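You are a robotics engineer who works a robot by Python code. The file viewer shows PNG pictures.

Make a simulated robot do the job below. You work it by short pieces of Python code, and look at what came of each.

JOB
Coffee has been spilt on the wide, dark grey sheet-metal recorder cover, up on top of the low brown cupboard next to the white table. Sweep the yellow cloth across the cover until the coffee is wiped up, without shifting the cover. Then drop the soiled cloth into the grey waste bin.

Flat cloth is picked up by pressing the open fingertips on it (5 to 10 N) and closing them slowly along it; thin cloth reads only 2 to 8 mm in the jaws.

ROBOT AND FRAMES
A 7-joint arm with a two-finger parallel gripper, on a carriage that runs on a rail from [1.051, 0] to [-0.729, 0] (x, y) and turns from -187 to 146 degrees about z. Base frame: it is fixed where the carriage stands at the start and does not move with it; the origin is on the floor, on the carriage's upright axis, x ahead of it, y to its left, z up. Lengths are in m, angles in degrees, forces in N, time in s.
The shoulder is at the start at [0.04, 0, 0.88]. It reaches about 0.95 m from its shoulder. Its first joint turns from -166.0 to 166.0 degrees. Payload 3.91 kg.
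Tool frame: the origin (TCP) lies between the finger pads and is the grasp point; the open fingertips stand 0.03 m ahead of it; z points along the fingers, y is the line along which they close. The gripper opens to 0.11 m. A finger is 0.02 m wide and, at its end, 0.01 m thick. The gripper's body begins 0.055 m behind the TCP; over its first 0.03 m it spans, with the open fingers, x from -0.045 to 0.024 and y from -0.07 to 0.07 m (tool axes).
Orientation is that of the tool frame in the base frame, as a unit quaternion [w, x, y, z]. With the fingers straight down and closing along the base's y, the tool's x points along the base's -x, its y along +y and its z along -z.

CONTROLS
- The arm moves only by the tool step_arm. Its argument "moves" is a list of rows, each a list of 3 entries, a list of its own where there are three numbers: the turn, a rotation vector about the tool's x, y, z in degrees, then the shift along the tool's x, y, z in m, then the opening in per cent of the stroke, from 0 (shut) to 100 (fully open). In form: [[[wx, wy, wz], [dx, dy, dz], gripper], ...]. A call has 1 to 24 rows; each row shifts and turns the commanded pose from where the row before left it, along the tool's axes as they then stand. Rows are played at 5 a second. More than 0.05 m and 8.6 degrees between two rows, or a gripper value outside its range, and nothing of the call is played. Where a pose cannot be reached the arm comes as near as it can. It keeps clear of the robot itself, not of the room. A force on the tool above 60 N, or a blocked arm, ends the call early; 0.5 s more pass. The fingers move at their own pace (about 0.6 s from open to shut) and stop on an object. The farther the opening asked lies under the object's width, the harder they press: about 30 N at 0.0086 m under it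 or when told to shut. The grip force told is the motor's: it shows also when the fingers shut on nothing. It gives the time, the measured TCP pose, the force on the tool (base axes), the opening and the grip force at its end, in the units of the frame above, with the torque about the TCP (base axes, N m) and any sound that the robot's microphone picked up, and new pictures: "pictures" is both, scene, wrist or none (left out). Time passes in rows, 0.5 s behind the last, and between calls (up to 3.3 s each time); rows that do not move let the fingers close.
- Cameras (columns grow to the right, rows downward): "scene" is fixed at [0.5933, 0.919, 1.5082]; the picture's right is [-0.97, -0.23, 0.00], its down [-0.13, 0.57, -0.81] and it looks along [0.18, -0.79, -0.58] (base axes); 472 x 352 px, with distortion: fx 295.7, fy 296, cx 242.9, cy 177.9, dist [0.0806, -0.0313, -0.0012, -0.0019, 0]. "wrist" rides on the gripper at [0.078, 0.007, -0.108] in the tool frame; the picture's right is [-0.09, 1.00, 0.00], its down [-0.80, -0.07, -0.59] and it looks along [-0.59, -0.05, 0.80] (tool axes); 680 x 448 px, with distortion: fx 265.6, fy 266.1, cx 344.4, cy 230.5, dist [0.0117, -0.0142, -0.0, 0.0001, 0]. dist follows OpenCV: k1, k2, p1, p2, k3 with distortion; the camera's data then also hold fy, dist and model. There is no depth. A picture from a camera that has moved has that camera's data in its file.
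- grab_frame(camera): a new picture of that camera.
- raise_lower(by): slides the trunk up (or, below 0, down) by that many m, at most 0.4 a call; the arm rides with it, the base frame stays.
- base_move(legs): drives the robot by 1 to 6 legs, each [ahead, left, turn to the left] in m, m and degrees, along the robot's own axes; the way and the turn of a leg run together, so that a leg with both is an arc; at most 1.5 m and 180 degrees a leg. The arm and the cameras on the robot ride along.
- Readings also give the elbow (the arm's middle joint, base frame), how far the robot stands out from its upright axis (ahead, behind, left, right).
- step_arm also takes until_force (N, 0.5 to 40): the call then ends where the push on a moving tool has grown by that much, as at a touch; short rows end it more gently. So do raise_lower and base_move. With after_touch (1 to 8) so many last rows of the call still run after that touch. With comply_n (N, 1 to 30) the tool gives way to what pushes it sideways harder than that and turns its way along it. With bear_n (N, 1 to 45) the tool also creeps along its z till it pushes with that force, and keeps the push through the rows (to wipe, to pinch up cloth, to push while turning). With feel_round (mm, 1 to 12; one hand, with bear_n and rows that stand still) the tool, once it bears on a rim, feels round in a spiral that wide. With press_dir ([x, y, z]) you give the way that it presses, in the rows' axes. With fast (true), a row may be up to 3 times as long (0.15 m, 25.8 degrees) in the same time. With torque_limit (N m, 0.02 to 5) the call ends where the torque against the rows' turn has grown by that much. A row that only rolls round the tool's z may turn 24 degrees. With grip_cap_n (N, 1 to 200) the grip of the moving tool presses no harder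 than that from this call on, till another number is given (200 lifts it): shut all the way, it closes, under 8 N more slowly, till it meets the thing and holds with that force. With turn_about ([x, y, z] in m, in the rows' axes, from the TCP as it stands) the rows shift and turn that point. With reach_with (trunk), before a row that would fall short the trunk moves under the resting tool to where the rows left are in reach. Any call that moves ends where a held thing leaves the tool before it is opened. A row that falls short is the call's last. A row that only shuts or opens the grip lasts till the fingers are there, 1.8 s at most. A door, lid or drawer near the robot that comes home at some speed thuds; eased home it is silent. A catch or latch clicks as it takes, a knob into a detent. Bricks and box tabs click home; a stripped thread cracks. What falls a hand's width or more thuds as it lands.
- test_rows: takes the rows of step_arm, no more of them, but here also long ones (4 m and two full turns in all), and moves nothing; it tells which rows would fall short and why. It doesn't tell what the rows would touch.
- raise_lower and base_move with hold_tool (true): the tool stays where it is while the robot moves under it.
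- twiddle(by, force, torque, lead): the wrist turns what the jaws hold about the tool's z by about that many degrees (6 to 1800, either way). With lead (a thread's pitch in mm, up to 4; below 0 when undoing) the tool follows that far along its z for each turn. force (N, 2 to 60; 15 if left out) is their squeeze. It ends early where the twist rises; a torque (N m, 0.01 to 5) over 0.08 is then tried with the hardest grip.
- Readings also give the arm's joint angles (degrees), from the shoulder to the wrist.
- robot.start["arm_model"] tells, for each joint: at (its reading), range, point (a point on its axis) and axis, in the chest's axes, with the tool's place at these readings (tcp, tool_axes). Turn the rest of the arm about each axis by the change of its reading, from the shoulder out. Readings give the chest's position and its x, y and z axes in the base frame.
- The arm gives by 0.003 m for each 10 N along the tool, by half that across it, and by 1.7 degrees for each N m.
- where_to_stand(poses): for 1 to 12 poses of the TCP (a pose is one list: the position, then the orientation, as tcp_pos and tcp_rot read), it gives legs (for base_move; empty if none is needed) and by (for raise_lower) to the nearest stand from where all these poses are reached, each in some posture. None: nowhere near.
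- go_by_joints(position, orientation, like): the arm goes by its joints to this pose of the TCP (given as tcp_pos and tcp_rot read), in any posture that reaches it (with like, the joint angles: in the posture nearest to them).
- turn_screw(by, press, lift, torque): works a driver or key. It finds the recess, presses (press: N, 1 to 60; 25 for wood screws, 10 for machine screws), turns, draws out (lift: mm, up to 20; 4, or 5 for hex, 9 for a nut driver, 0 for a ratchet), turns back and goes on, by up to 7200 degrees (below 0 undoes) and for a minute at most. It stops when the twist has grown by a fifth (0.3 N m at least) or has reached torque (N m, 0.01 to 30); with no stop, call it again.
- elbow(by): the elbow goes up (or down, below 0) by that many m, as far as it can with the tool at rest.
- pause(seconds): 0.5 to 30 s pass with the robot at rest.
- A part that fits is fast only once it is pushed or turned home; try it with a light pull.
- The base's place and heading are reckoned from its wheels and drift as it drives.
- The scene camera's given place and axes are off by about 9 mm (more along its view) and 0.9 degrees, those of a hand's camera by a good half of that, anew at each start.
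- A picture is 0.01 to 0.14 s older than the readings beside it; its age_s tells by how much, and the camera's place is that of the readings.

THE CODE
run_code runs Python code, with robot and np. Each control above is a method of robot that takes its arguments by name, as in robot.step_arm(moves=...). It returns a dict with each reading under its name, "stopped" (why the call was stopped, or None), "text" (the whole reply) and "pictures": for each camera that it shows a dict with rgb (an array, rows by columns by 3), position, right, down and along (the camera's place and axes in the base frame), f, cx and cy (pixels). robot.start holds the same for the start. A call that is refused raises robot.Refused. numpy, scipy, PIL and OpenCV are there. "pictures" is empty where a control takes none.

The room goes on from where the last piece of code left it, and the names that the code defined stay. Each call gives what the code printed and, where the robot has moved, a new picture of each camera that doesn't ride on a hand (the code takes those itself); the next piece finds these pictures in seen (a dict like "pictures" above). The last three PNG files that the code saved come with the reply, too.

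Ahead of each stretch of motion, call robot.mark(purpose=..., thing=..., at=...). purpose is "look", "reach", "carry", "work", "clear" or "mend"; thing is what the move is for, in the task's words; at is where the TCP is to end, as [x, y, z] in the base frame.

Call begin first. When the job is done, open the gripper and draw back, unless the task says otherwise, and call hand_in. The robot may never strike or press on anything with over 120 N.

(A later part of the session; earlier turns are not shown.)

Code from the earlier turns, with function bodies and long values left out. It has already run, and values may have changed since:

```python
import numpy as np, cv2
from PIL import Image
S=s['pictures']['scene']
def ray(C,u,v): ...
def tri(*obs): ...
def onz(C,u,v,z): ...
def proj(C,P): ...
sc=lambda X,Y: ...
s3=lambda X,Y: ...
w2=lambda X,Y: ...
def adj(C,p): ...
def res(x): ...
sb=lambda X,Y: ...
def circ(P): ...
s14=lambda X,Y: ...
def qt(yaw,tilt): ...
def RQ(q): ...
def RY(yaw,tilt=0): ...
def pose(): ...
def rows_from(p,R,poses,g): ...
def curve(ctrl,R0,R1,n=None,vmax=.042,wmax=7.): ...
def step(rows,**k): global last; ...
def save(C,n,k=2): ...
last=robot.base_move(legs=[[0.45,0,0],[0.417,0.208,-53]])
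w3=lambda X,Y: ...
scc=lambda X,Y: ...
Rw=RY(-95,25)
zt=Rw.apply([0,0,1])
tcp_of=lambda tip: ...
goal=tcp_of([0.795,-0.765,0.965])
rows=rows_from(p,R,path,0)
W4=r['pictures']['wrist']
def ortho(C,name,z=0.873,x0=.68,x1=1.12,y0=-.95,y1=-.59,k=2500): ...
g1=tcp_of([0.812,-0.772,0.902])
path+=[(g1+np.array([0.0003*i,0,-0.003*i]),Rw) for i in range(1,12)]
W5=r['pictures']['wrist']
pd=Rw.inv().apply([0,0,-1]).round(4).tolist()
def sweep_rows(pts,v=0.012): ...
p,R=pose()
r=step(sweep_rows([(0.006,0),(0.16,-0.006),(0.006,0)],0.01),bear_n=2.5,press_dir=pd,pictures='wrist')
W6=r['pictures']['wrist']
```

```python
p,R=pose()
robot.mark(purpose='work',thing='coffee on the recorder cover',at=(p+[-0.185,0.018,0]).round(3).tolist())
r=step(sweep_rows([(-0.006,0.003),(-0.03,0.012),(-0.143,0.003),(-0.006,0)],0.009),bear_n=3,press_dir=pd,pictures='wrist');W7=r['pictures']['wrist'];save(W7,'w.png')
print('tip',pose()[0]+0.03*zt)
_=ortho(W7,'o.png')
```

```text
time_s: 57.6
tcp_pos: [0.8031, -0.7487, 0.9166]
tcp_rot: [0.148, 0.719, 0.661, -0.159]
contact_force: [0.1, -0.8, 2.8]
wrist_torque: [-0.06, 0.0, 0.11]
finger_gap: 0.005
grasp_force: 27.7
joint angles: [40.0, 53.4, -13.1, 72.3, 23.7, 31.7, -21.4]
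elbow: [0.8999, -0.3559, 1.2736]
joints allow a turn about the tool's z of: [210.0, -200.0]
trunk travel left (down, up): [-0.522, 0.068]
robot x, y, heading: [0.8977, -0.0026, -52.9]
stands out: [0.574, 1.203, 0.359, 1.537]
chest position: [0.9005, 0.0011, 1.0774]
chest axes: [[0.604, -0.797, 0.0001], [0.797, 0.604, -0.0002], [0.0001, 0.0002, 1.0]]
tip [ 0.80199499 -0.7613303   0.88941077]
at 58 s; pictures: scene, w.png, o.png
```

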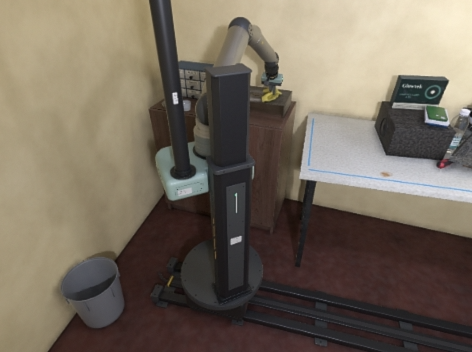

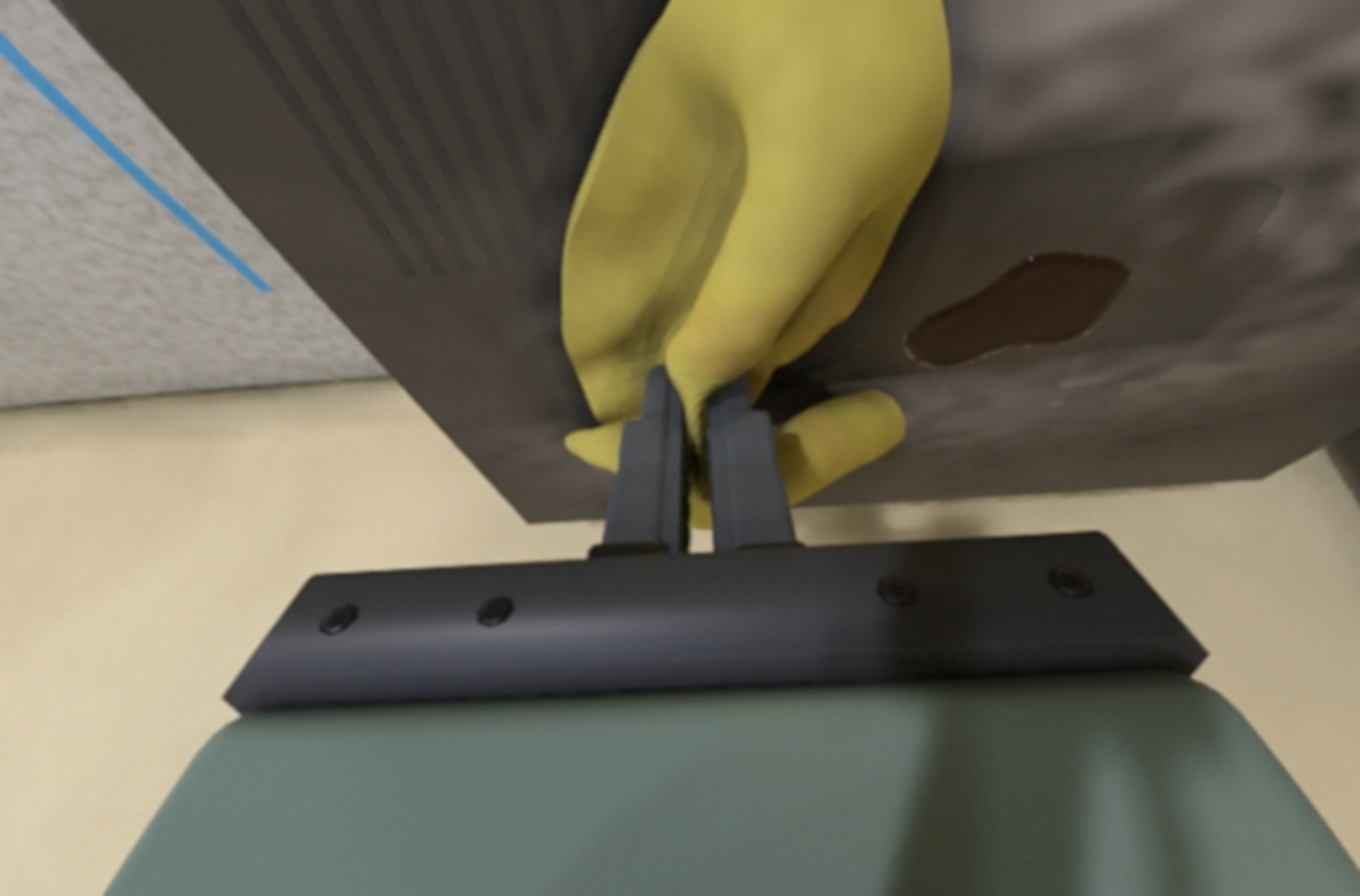

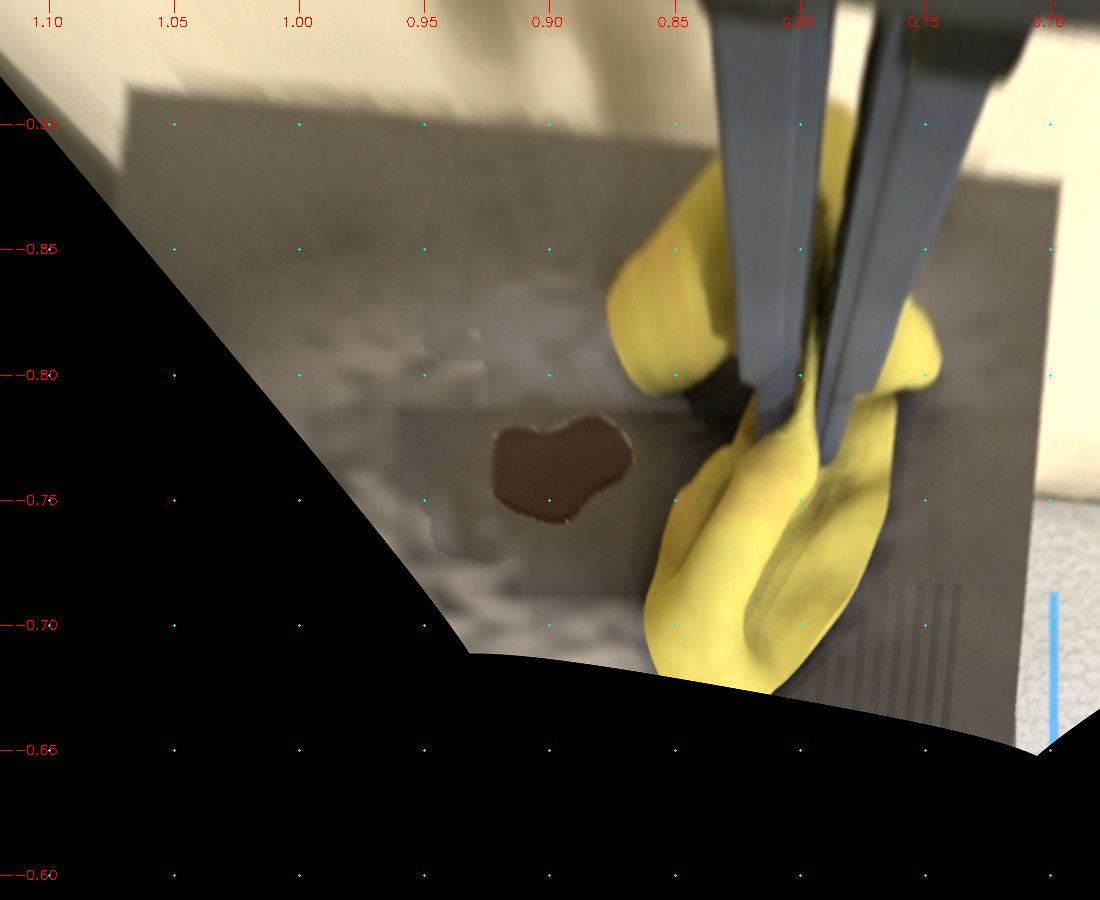

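```python
p,R=pose()
robot.mark(purpose='work',thing='coffee on the recorder cover',at=(p+[0.183,-0.01,0]).round(3).tolist())
rows=sweep_rows([(0.05,-0.01)],0.012)+sweep_rows([(0.07,0),(-0.055,0)],0.008)
print(len(rows))
r=step(rows,bear_n=4,press_dir=pd,pictures='wrist');Wa=r['pictures']['wrist'];save(Wa,'wa.png')
rows=sweep_rows([(0.063,0)],0.005)+sweep_rows([(0.055,0)],0.01)
r=step(rows,bear_n=4,press_dir=pd,pictures='wrist');W8=r['pictures']['wrist'];save(W8,'w.png')
print('tip',pose()[0]+0.03*zt)
_=ortho(W8,'o.png')
```

```text
21
time_s: 62.3
tcp_pos: [0.8675, -0.7588, 0.9167]
tcp_rot: [0.148, 0.718, 0.661, -0.16]
contact_force: [1.7, 0.9, 3.6]
wrist_torque: [-0.02, 0.03, 0.09]
finger_gap: 0.005
grasp_force: 27.4
joint angles: [32.8, 53.8, -15.4, 72.2, 22.4, 31.2, -14.3]
elbow: [0.939, -0.3582, 1.2709]
joints allow a turn about the tool's z of: [210.0, -200.0]
trunk travel left (down, up): [-0.522, 0.068]
robot x, y, heading: [0.8977, -0.0026, -52.9]
stands out: [0.621, 1.203, 0.359, 1.537]
chest position: [0.9005, 0.0012, 1.0774]
chest axes: [[0.604, -0.797, 0.0002], [0.797, 0.604, -0.0003], [0.0001, 0.0003, 1.0]]
time_s: 66.5
tcp_pos: [0.9829, -0.7573, 0.915]
tcp_rot: [0.148, 0.718, 0.661, -0.162]
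contact_force: [-1.1, -0.9, 4.7]
wrist_torque: [-0.01, 0.08, 0.07]
finger_gap: 0.005
grasp_force: 27.6
joint angles: [19.6, 54.8, -20.5, 71.8, 20.6, 31.6, -1.6]
elbow: [1.0109, -0.3458, 1.2667]
joints allow a turn about the tool's z of: [200.0, -220.0]
trunk travel left (down, up): [-0.522, 0.068]
robot x, y, heading: [0.8977, -0.0026, -52.9]
stands out: [0.691, 1.203, 0.359, 1.537]
chest position: [0.9004, 0.0012, 1.0774]
chest axes: [[0.604, -0.797, 0.0002], [0.797, 0.604, -0.0001], [0.0, 0.0003, 1.0]]
tip [ 0.98179499 -0.7699303   0.88781077]
at 66 s; pictures: scene, wa.png, w.png, o.png
```

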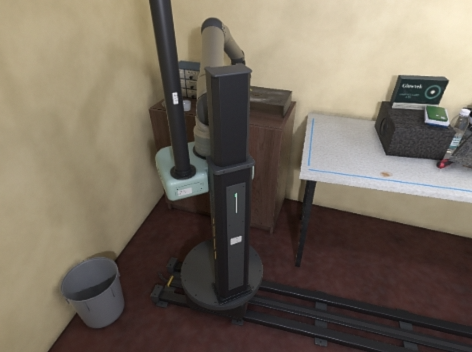

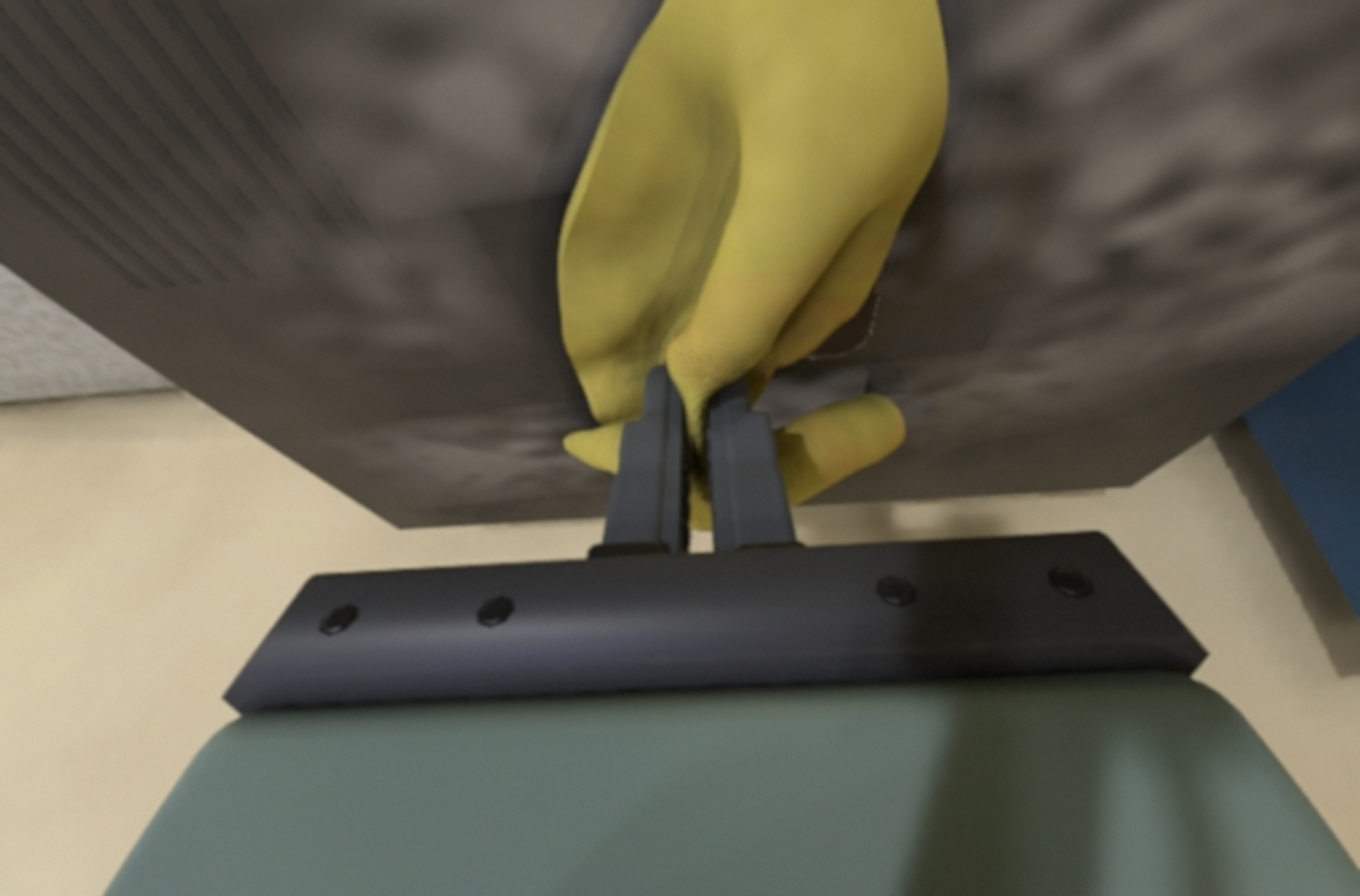

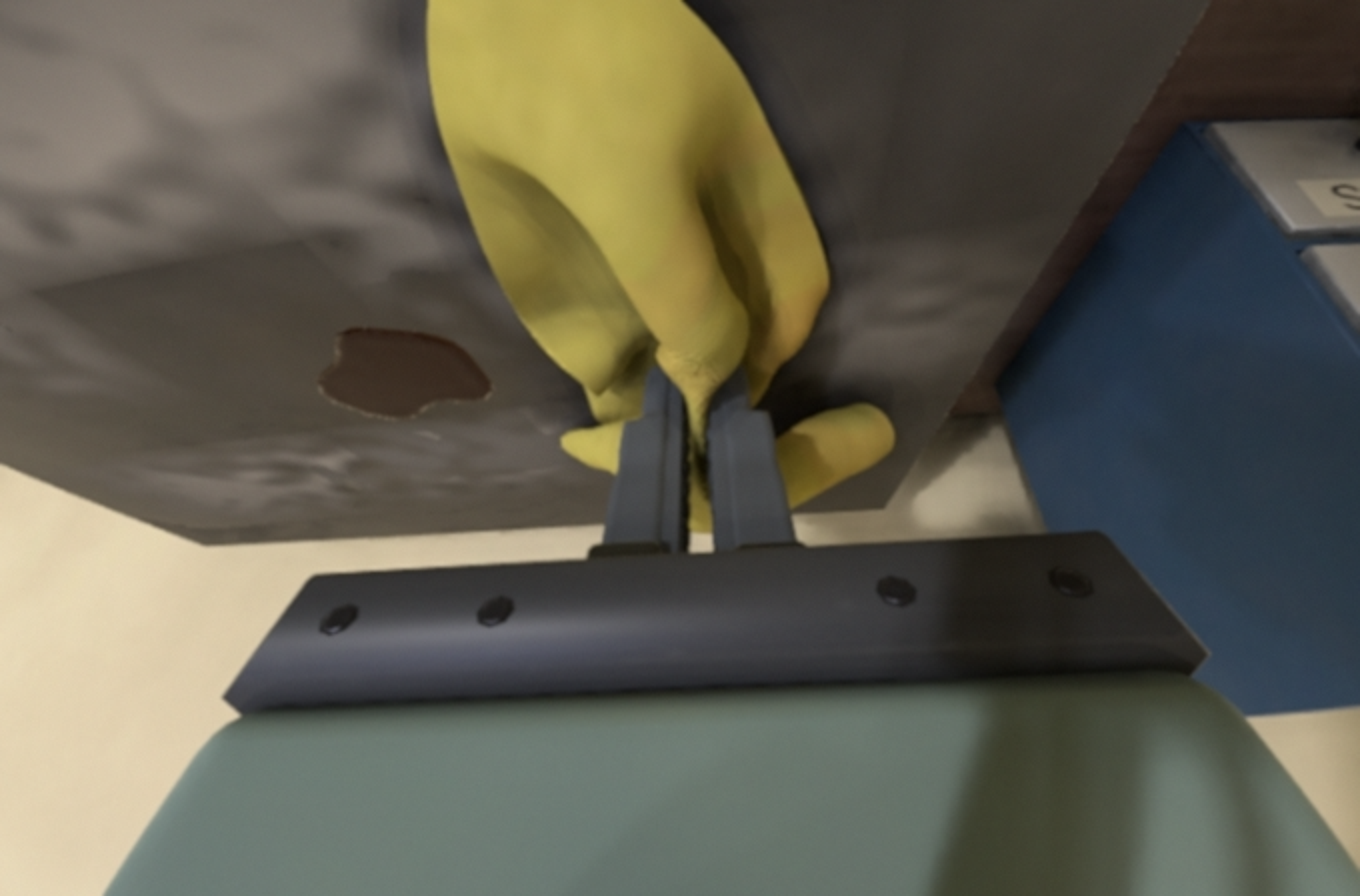

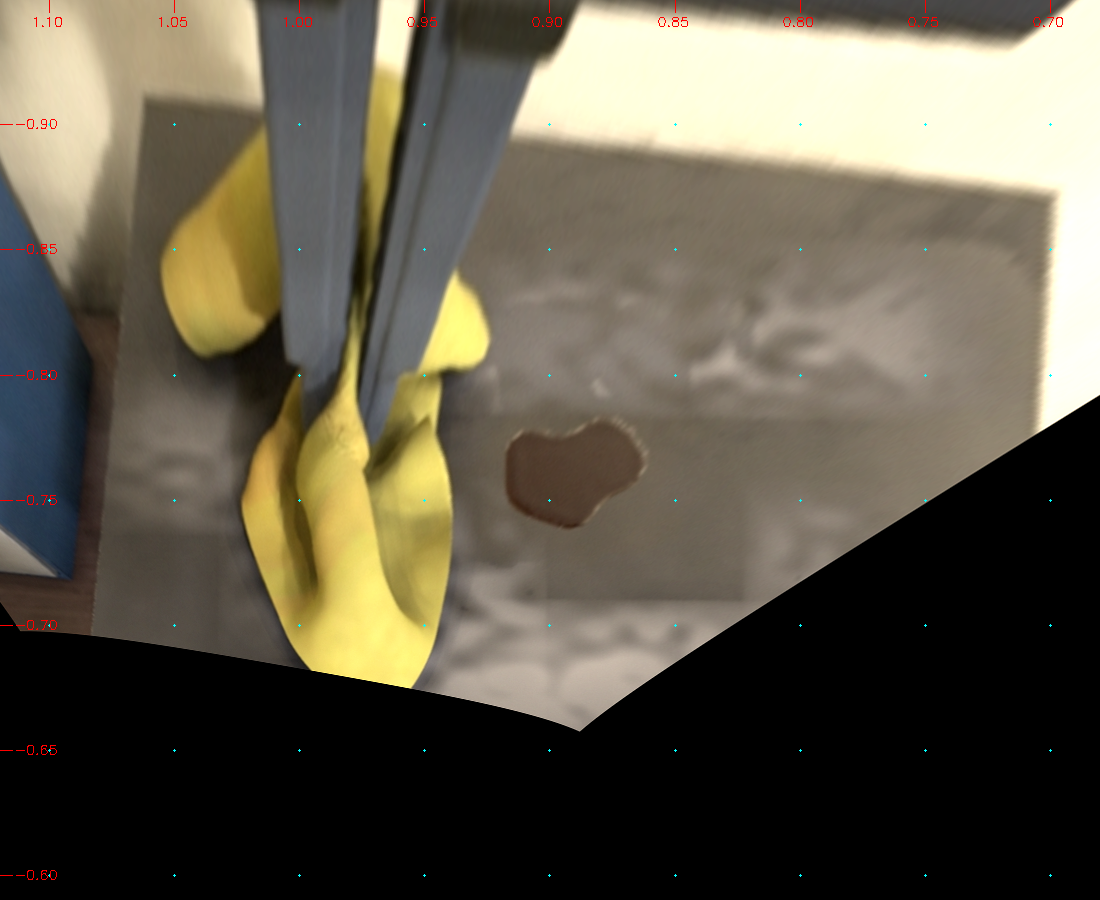

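```python
ims=[]
for n,C in (('W4',W4),('W5',W5),('W6',W6),('W7',W7),('W8',W8)):
    im=ortho(C,'tmp.png',x0=.84,x1=.95,y0=-.81,y1=-.71,k=4000)
    ims.append(im[:400,:440])
    def col(x,y):
        u,v=proj(C,[x,y,.873])[0];u=int(round(u));v=int(round(v));return C['rgb'][v-2:v+3,u-3:u+4].reshape(-1,3).mean(0).round(1)
    print(n,'pud',col(.895,-.76),'ref',col(.88,-.725),col(.90,-.875))
ims.append(np.zeros_like(ims[0]))
Image.fromarray(np.vstack([np.hstack(ims[:3]),np.hstack(ims[3:])])).save('cmp.png')
a=np.hstack([W6['rgb'][130:230,120:260],W8['rgb'][140:240,130:270]])
Image.fromarray(np.clip(a*1.8,0,255).astype('u1')).resize((280*5,500),Image.BICUBIC).save('z.png')
import os;os.remove('tmp.png')
```

```text
W4 pud [65.7 44.3 24.5] ref [65.3 59.6 52. ] [60.3 54.2 44.5]
W5 pud [65.9 43.9 24.9] ref [58.4 52.4 44. ] [71.8 65.4 53.8]
W6 pud [48.9 36.3 26.8] ref [59.9 53.7 45.9] [70.  63.6 53.7]
W7 pud [45.1 31.5 21.7] ref [55.1 49.1 40.8] [71.8 64.5 53.1]
W8 pud [58.8 44.6 33.6] ref [72.7 66.  57.3] [82.3 75.3 63.4]
at 66 s; pictures: cmp.png, z.png
```

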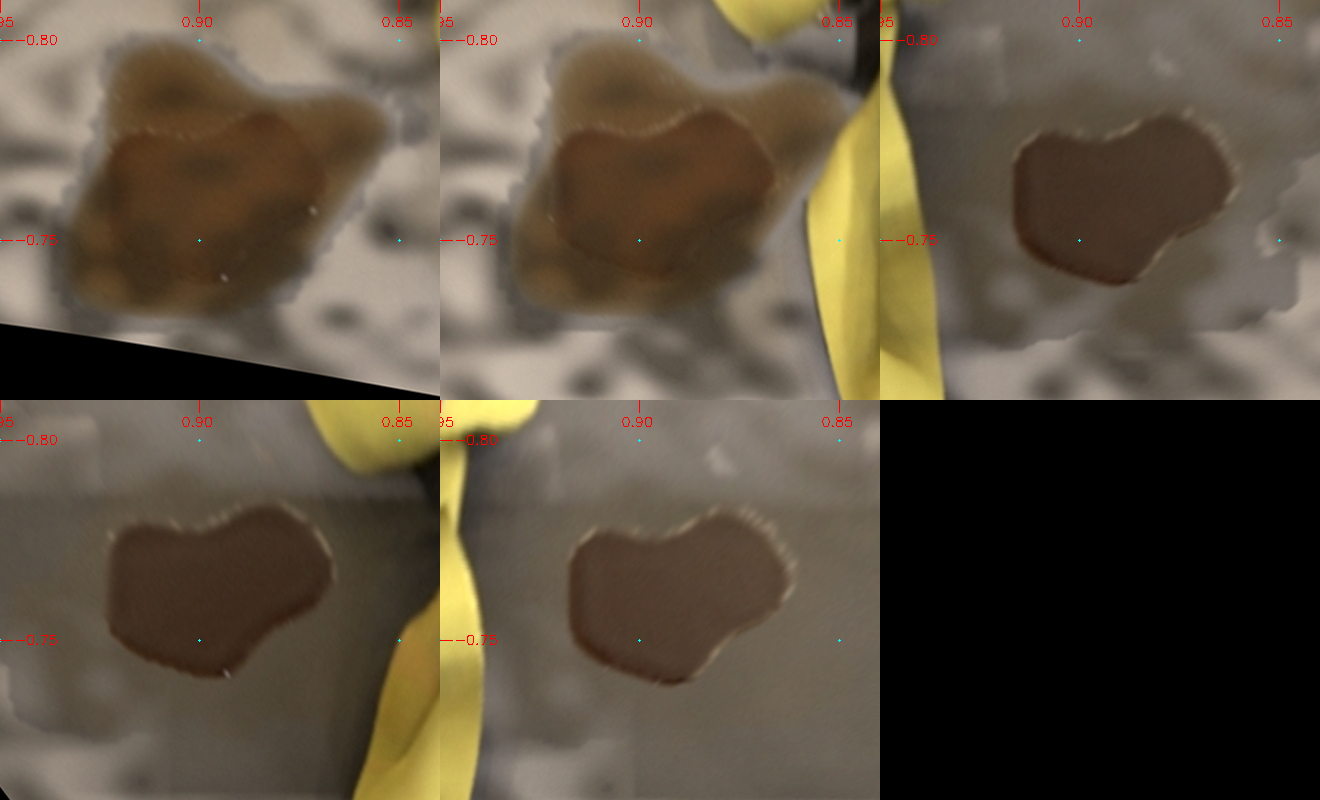

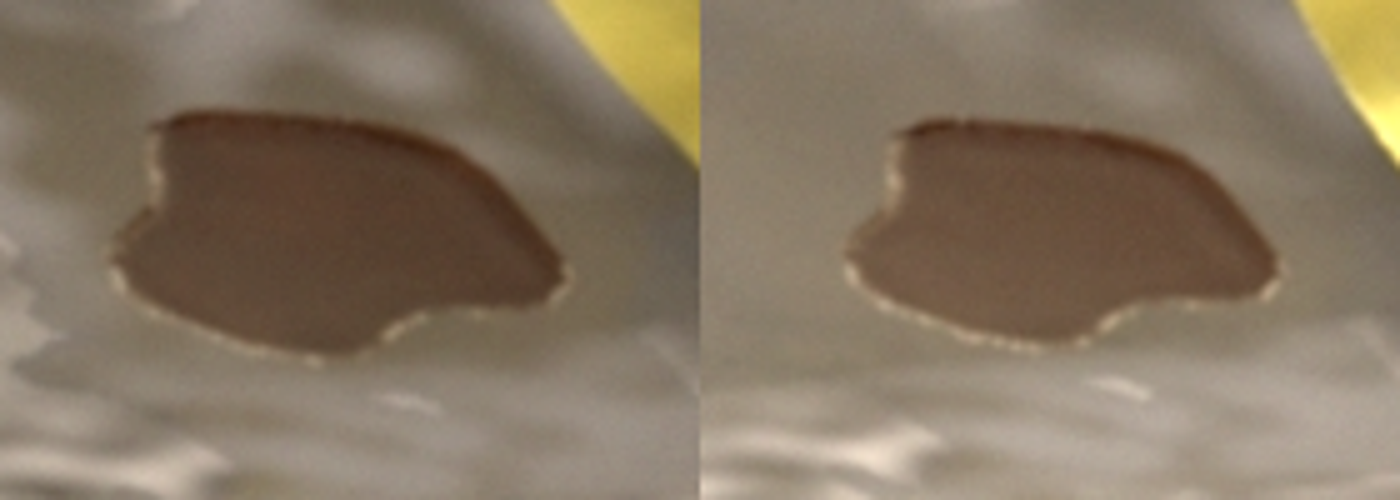

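```python
def enh(C,k=1700,x0=.68,x1=1.10):
    im=ortho(C,'tmp.png',x0=x0,x1=x1,y0=-.93,y1=-.62,k=k).astype(float)
    u,v=proj(C,[.94,-.885,.873])[0];
    ref=np.median(im[int((-.885+.93)*k)-6:int((-.885+.93)*k)+6,int((x1-.92)*k):int((x1-.89)*k)].reshape(-1,3),0)
    out=np.clip((im/ref-0.6)*230,0,255).astype('u1');os.remove('tmp.png');return out
Wn=[robot.grab_frame(camera='wrist')['pictures']['wrist'] for i in range(5)]
W8b=dict(Wn[0]);W8b['rgb']=np.mean([w['rgb'] for w in Wn],0).astype('u1')
E=[enh(C) for C in(W5,W6,W7,W8b)]
Image.fromarray(np.vstack([np.hstack(E[:2]),np.hstack(E[2:])])).save('cmp.png')
Image.fromarray(np.clip((W8b['rgb'][0:290,0:460].astype(float)-35)*3,0,255).astype('u1')).resize((460*3,290*3),Image.BICUBIC).save('z.png')
Sn=np.mean([robot.grab_frame(camera='scene')['pictures']['scene']['rgb'] for i in range(5)],0)
a=np.vstack([S['rgb'][78:118,215:300],Sn[78:118,215:300]])
Image.fromarray(np.clip(a*1.6,0,255).astype('u1')).resize((85*12,80*12),Image.BICUBIC).save('s.png')
```

```text
at 66 s; pictures: cmp.png, z.png, s.png
```

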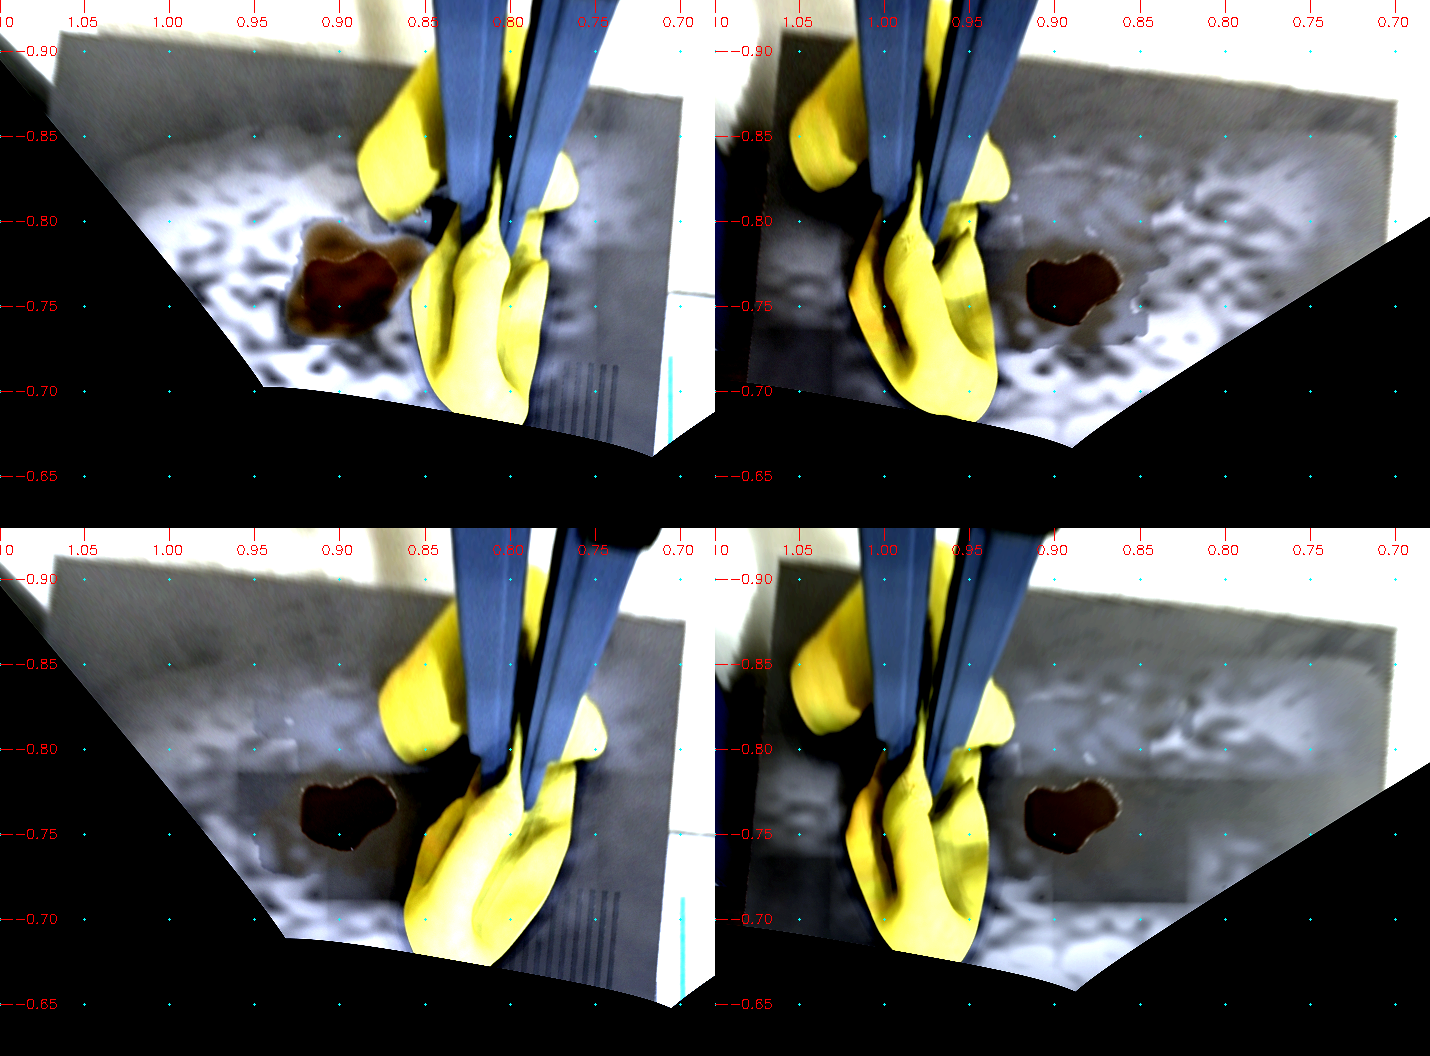

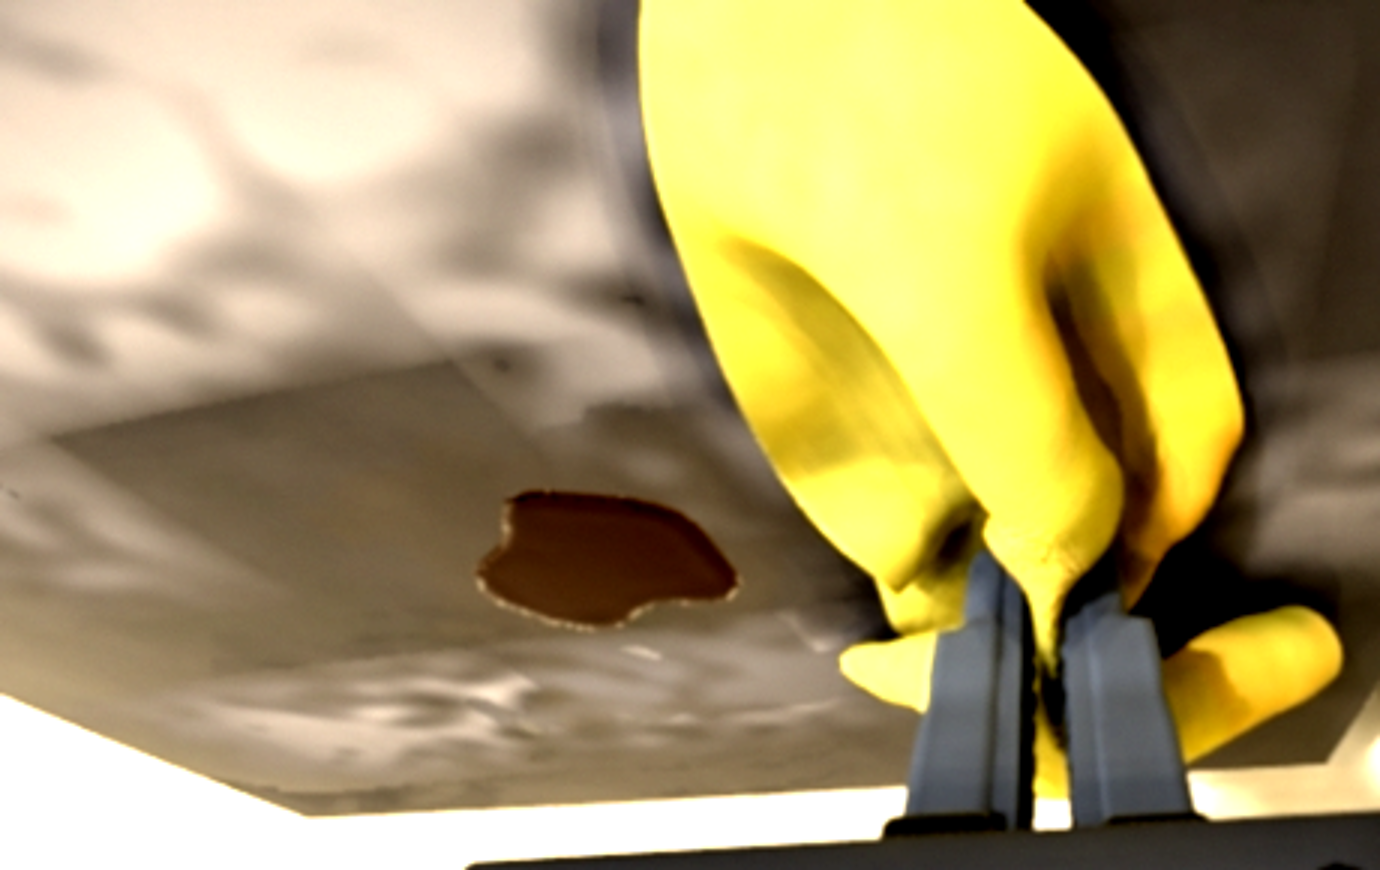

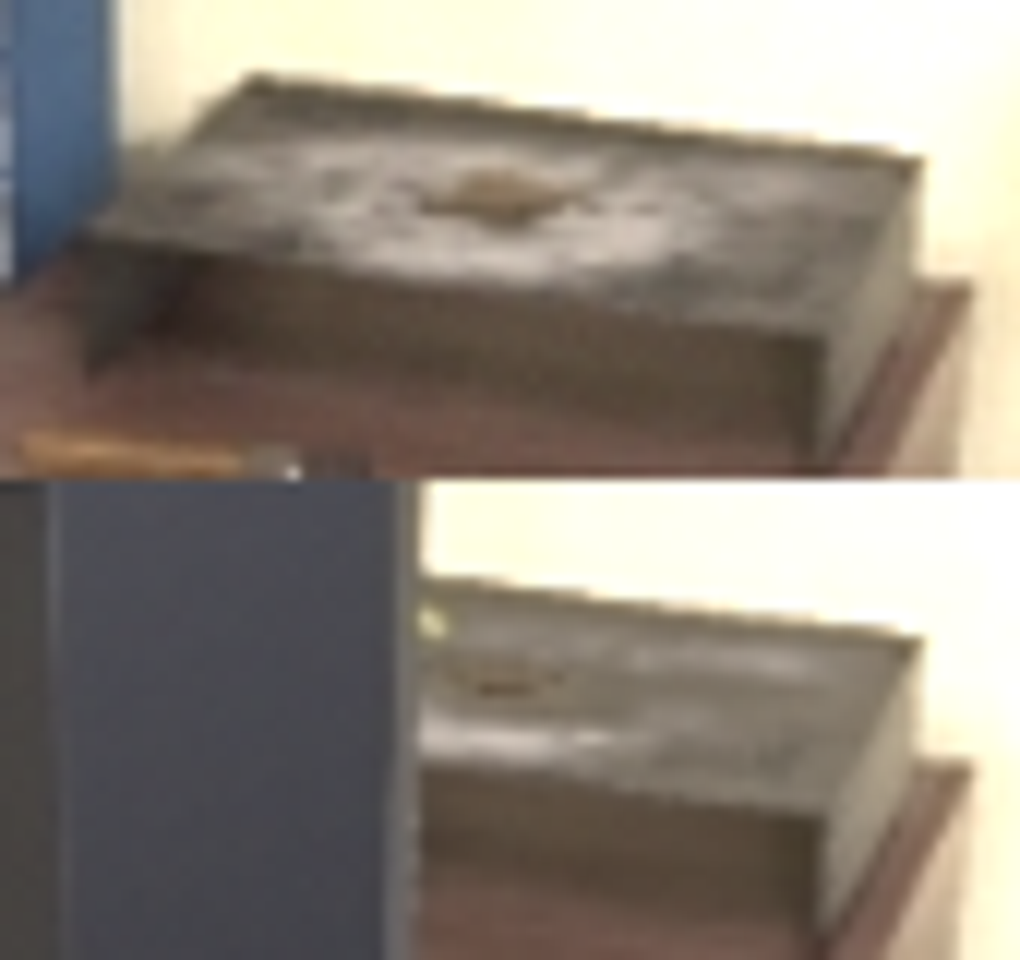

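```python
p,R=pose()
robot.mark(purpose='work',thing='coffee on the recorder cover',at=(p+[-0.18,0,0]).round(3).tolist())
def arc(rad,n,a0,a1):
    a=np.radians(np.linspace(a0,a1,n+1));P=rad*np.c_[np.cos(a),np.sin(a)];return [tuple(d) for d in np.diff(P,axis=0)]
# enter the circle at its far side, moving toward -x
rows=sweep_rows([(-0.087,-0.012)],0.012)+sweep_rows(arc(0.013,16,-90,-450),0.02)
r=step(rows,bear_n=7,press_dir=pd,pictures='wrist');Wa=r['pictures']['wrist'];save(Wa,'wa.png')
rows=sweep_rows(arc(0.013,15,-90,-450),0.02)+sweep_rows([(-0.095,0.0)],0.011)
r=step(rows,bear_n=7,press_dir=pd,pictures='wrist');W9=r['pictures']['wrist'];save(W9,'w.png')
print('tip',pose()[0]+0.03*zt)
_=ortho(W9,'o.png')
```

```text
time_s: 71.6
tcp_pos: [0.8991, -0.769, 0.9164]
tcp_rot: [0.149, 0.717, 0.662, -0.16]
contact_force: [1.2, 0.4, 6.4]
wrist_torque: [-0.05, -0.05, 0.09]
finger_gap: 0.005
grasp_force: 27.8
joint angles: [29.8, 55.5, -16.3, 69.1, 21.0, 32.5, -9.9]
elbow: [0.9575, -0.3642, 1.2634]
joints allow a turn about the tool's z of: [200.0, -210.0]
trunk travel left (down, up): [-0.522, 0.068]
robot x, y, heading: [0.8977, -0.0026, -52.9]
stands out: [0.65, 1.203, 0.359, 1.537]
chest position: [0.9004, 0.0013, 1.0774]
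chest axes: [[0.604, -0.797, 0.0003], [0.797, 0.604, -0.0003], [0.0, 0.0004, 1.0]]
time_s: 76.9
tcp_pos: [0.8035, -0.7699, 0.9148]
tcp_rot: [0.149, 0.717, 0.661, -0.16]
contact_force: [2.0, 1.1, 6.7]
wrist_torque: [-0.03, -0.02, 0.11]
finger_gap: 0.005
grasp_force: 28.0
joint angles: [40.5, 56.7, -12.4, 65.9, 21.3, 34.2, -18.5]
elbow: [0.8955, -0.3656, 1.2532]
joints allow a turn about the tool's z of: [210.0, -190.0]
trunk travel left (down, up): [-0.522, 0.068]
robot x, y, heading: [0.8977, -0.0026, -52.9]
stands out: [0.592, 1.203, 0.359, 1.537]
chest position: [0.8997, 0.0014, 1.0771]
chest axes: [[0.604, -0.797, 0.0003], [0.797, 0.604, -0.0005], [0.0002, 0.0006, 1.0]]
tip [ 0.80239499 -0.7825303   0.88761077]
at 77 s; pictures: scene, wa.png, w.png, o.png
```

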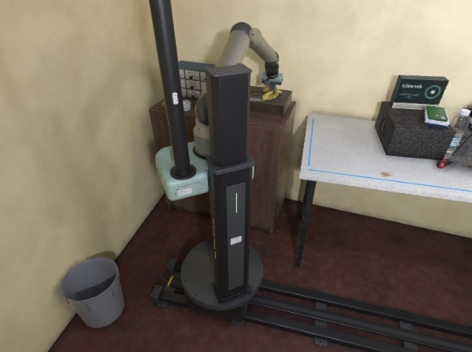

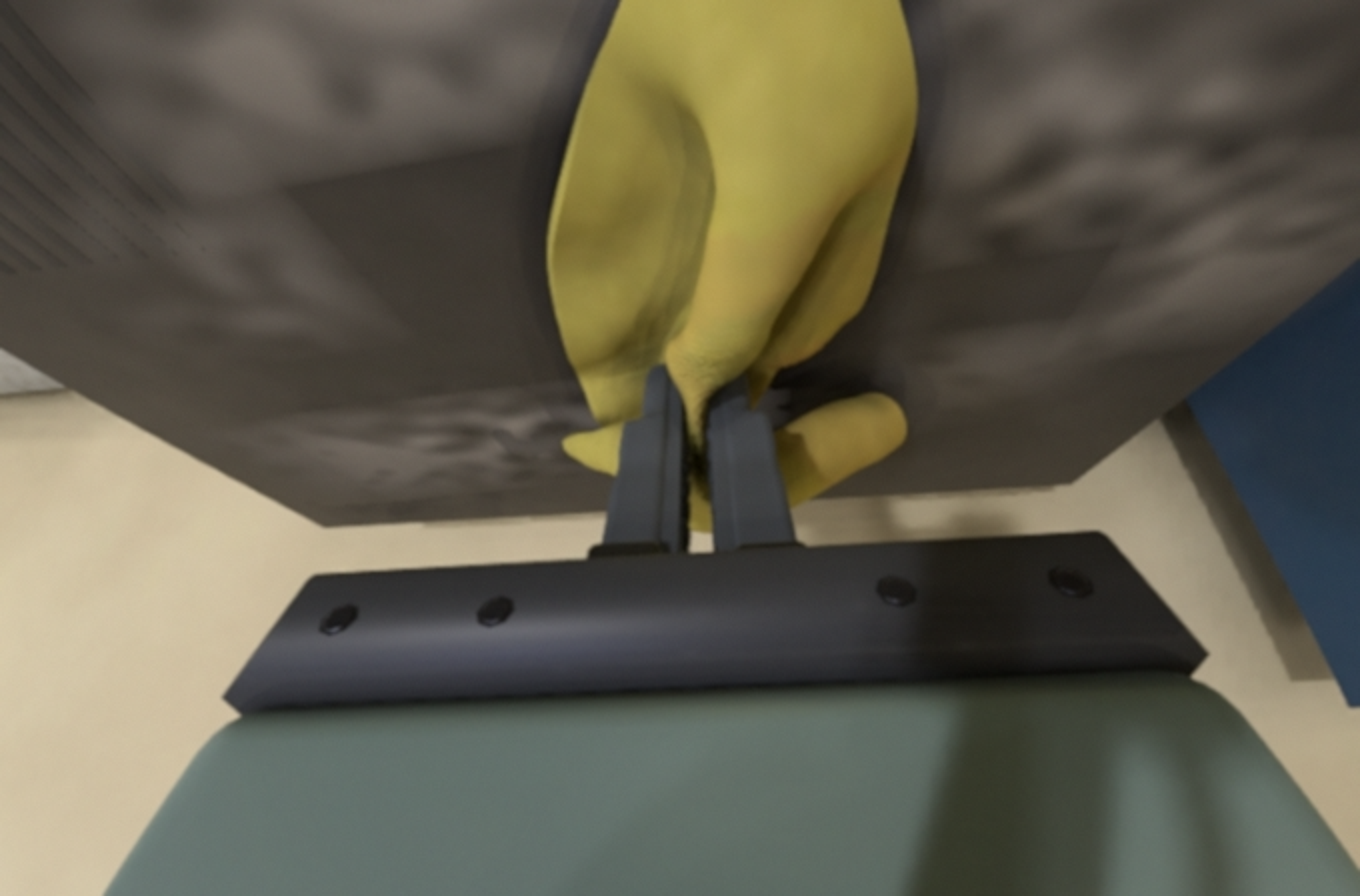

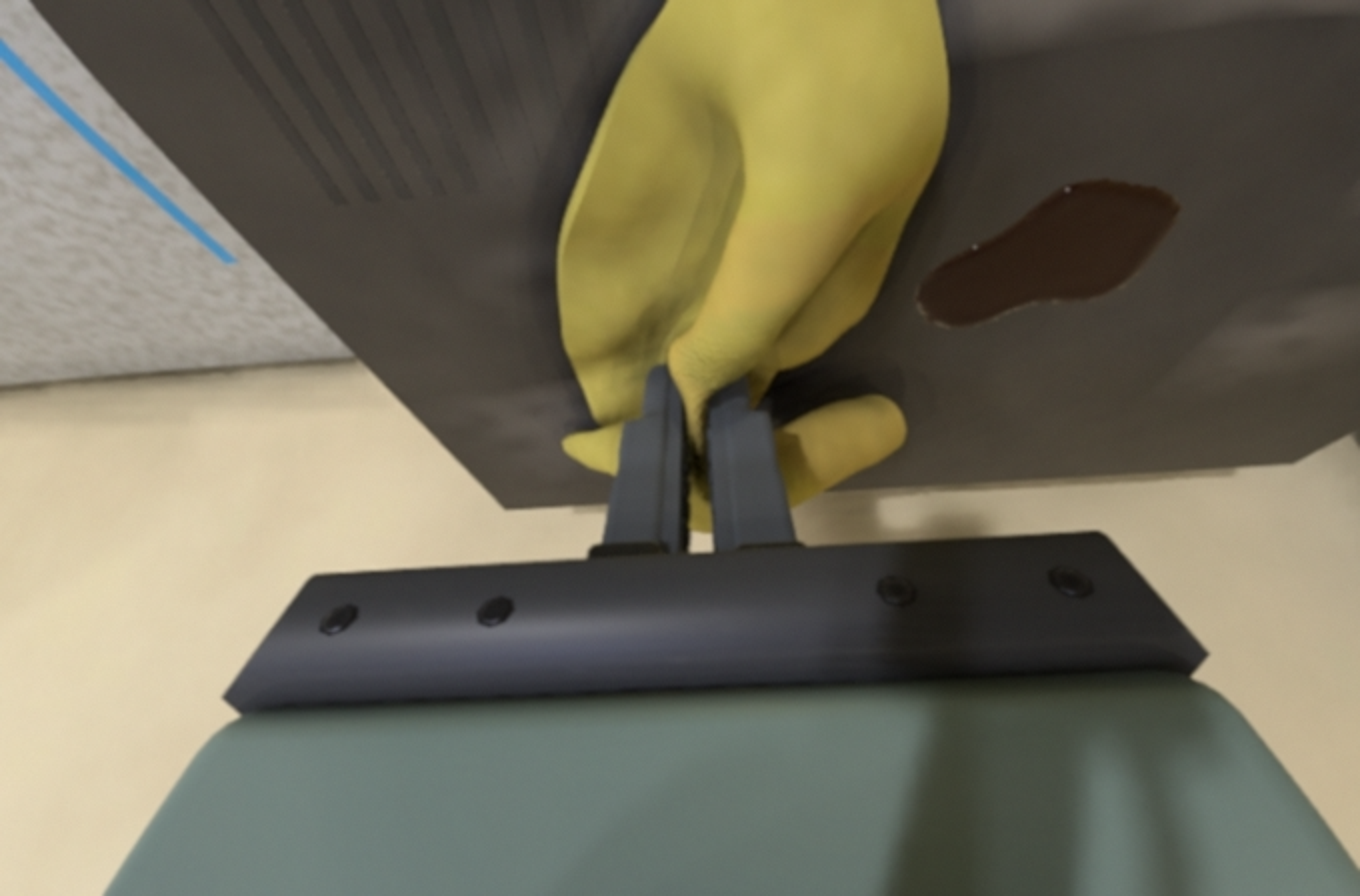

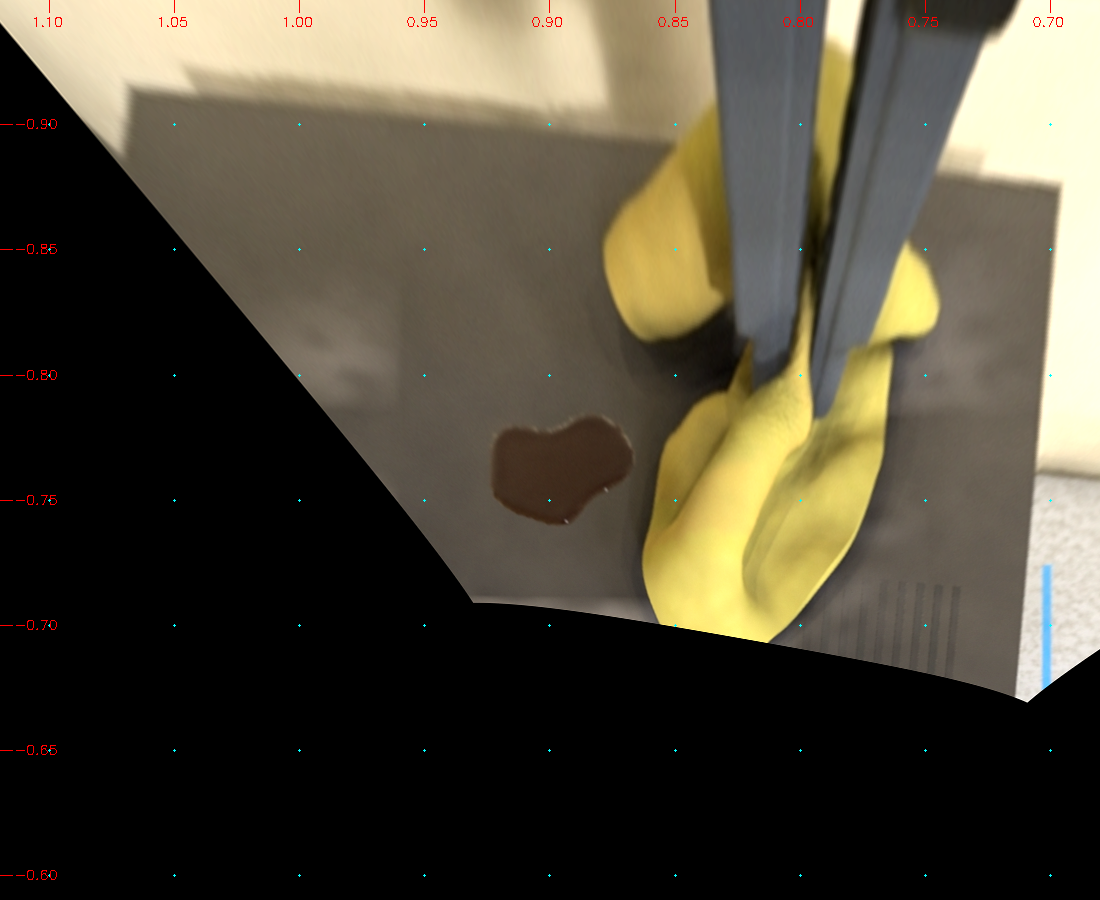

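```python
from scipy.interpolate import CubicSpline
def spline_d(pts,v=0.011):
    pts=np.array(pts,float);t=np.r_[0,np.cumsum(np.linalg.norm(np.diff(pts,axis=0),axis=1))]
    cs=CubicSpline(t,pts,bc_type='natural');P=cs(np.linspace(0,t[-1],600));L=np.r_[0,np.cumsum(np.linalg.norm(np.diff(P,axis=0),axis=1))]
    n=int(np.ceil(L[-1]/v));s=np.linspace(0,L[-1],n+1);Q=np.c_[np.interp(s,L,P[:,0]),np.interp(s,L,P[:,1])]
    print('range',Q.min(0).round(3),Q.max(0).round(3),n)
    return [tuple(d) for d in np.diff(Q,axis=0)]
tip=lambda:(pose()[0]+0.03*zt)
def wipe(pts,N,v=0.011):
    rows=sweep_rows(spline_d([tip()[:2]]+pts,v),0.05);k=int(np.ceil(len(rows)/24));m=int(np.ceil(len(rows)/k));out=[]
    robot.mark(purpose='work',thing='coffee on the recorder cover',at=tcp_of([*pts[-1],tip()[2]]).round(3).tolist())
    global last
    for i in range(k):
        last=robot.step_arm(moves=rows[i*m:(i+1)*m],bear_n=N,press_dir=pd,pictures='wrist');out.append(last['pictures']['wrist'])
        print(last['time_s'],tip().round(4),last['contact_force'],last['finger_gap'],last['stopped'])
        if last['stopped']:print(last['text']);break
    return out
Ws=wipe([(0.775,-0.808),(0.757,-0.79),(0.76,-0.735),(0.80,-0.698),(0.89,-0.694),(0.985,-0.706)],6.5)
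save(Ws[0],'wa.png');save(Ws[-1],'w.png');_=ortho(Ws[-1],'o.png')
```

```text
range [ 0.752 -0.807] [ 0.985 -0.69 ] 34
80.7 [ 0.8008 -0.6968  0.8879] [-1.8, -0.3, 7.3] 0.005 None
84.5 [ 0.9807 -0.7056  0.8877] [-1.9, -0.4, 5.8] 0.005 None
at 85 s; pictures: scene, wa.png, w.png, o.png
```

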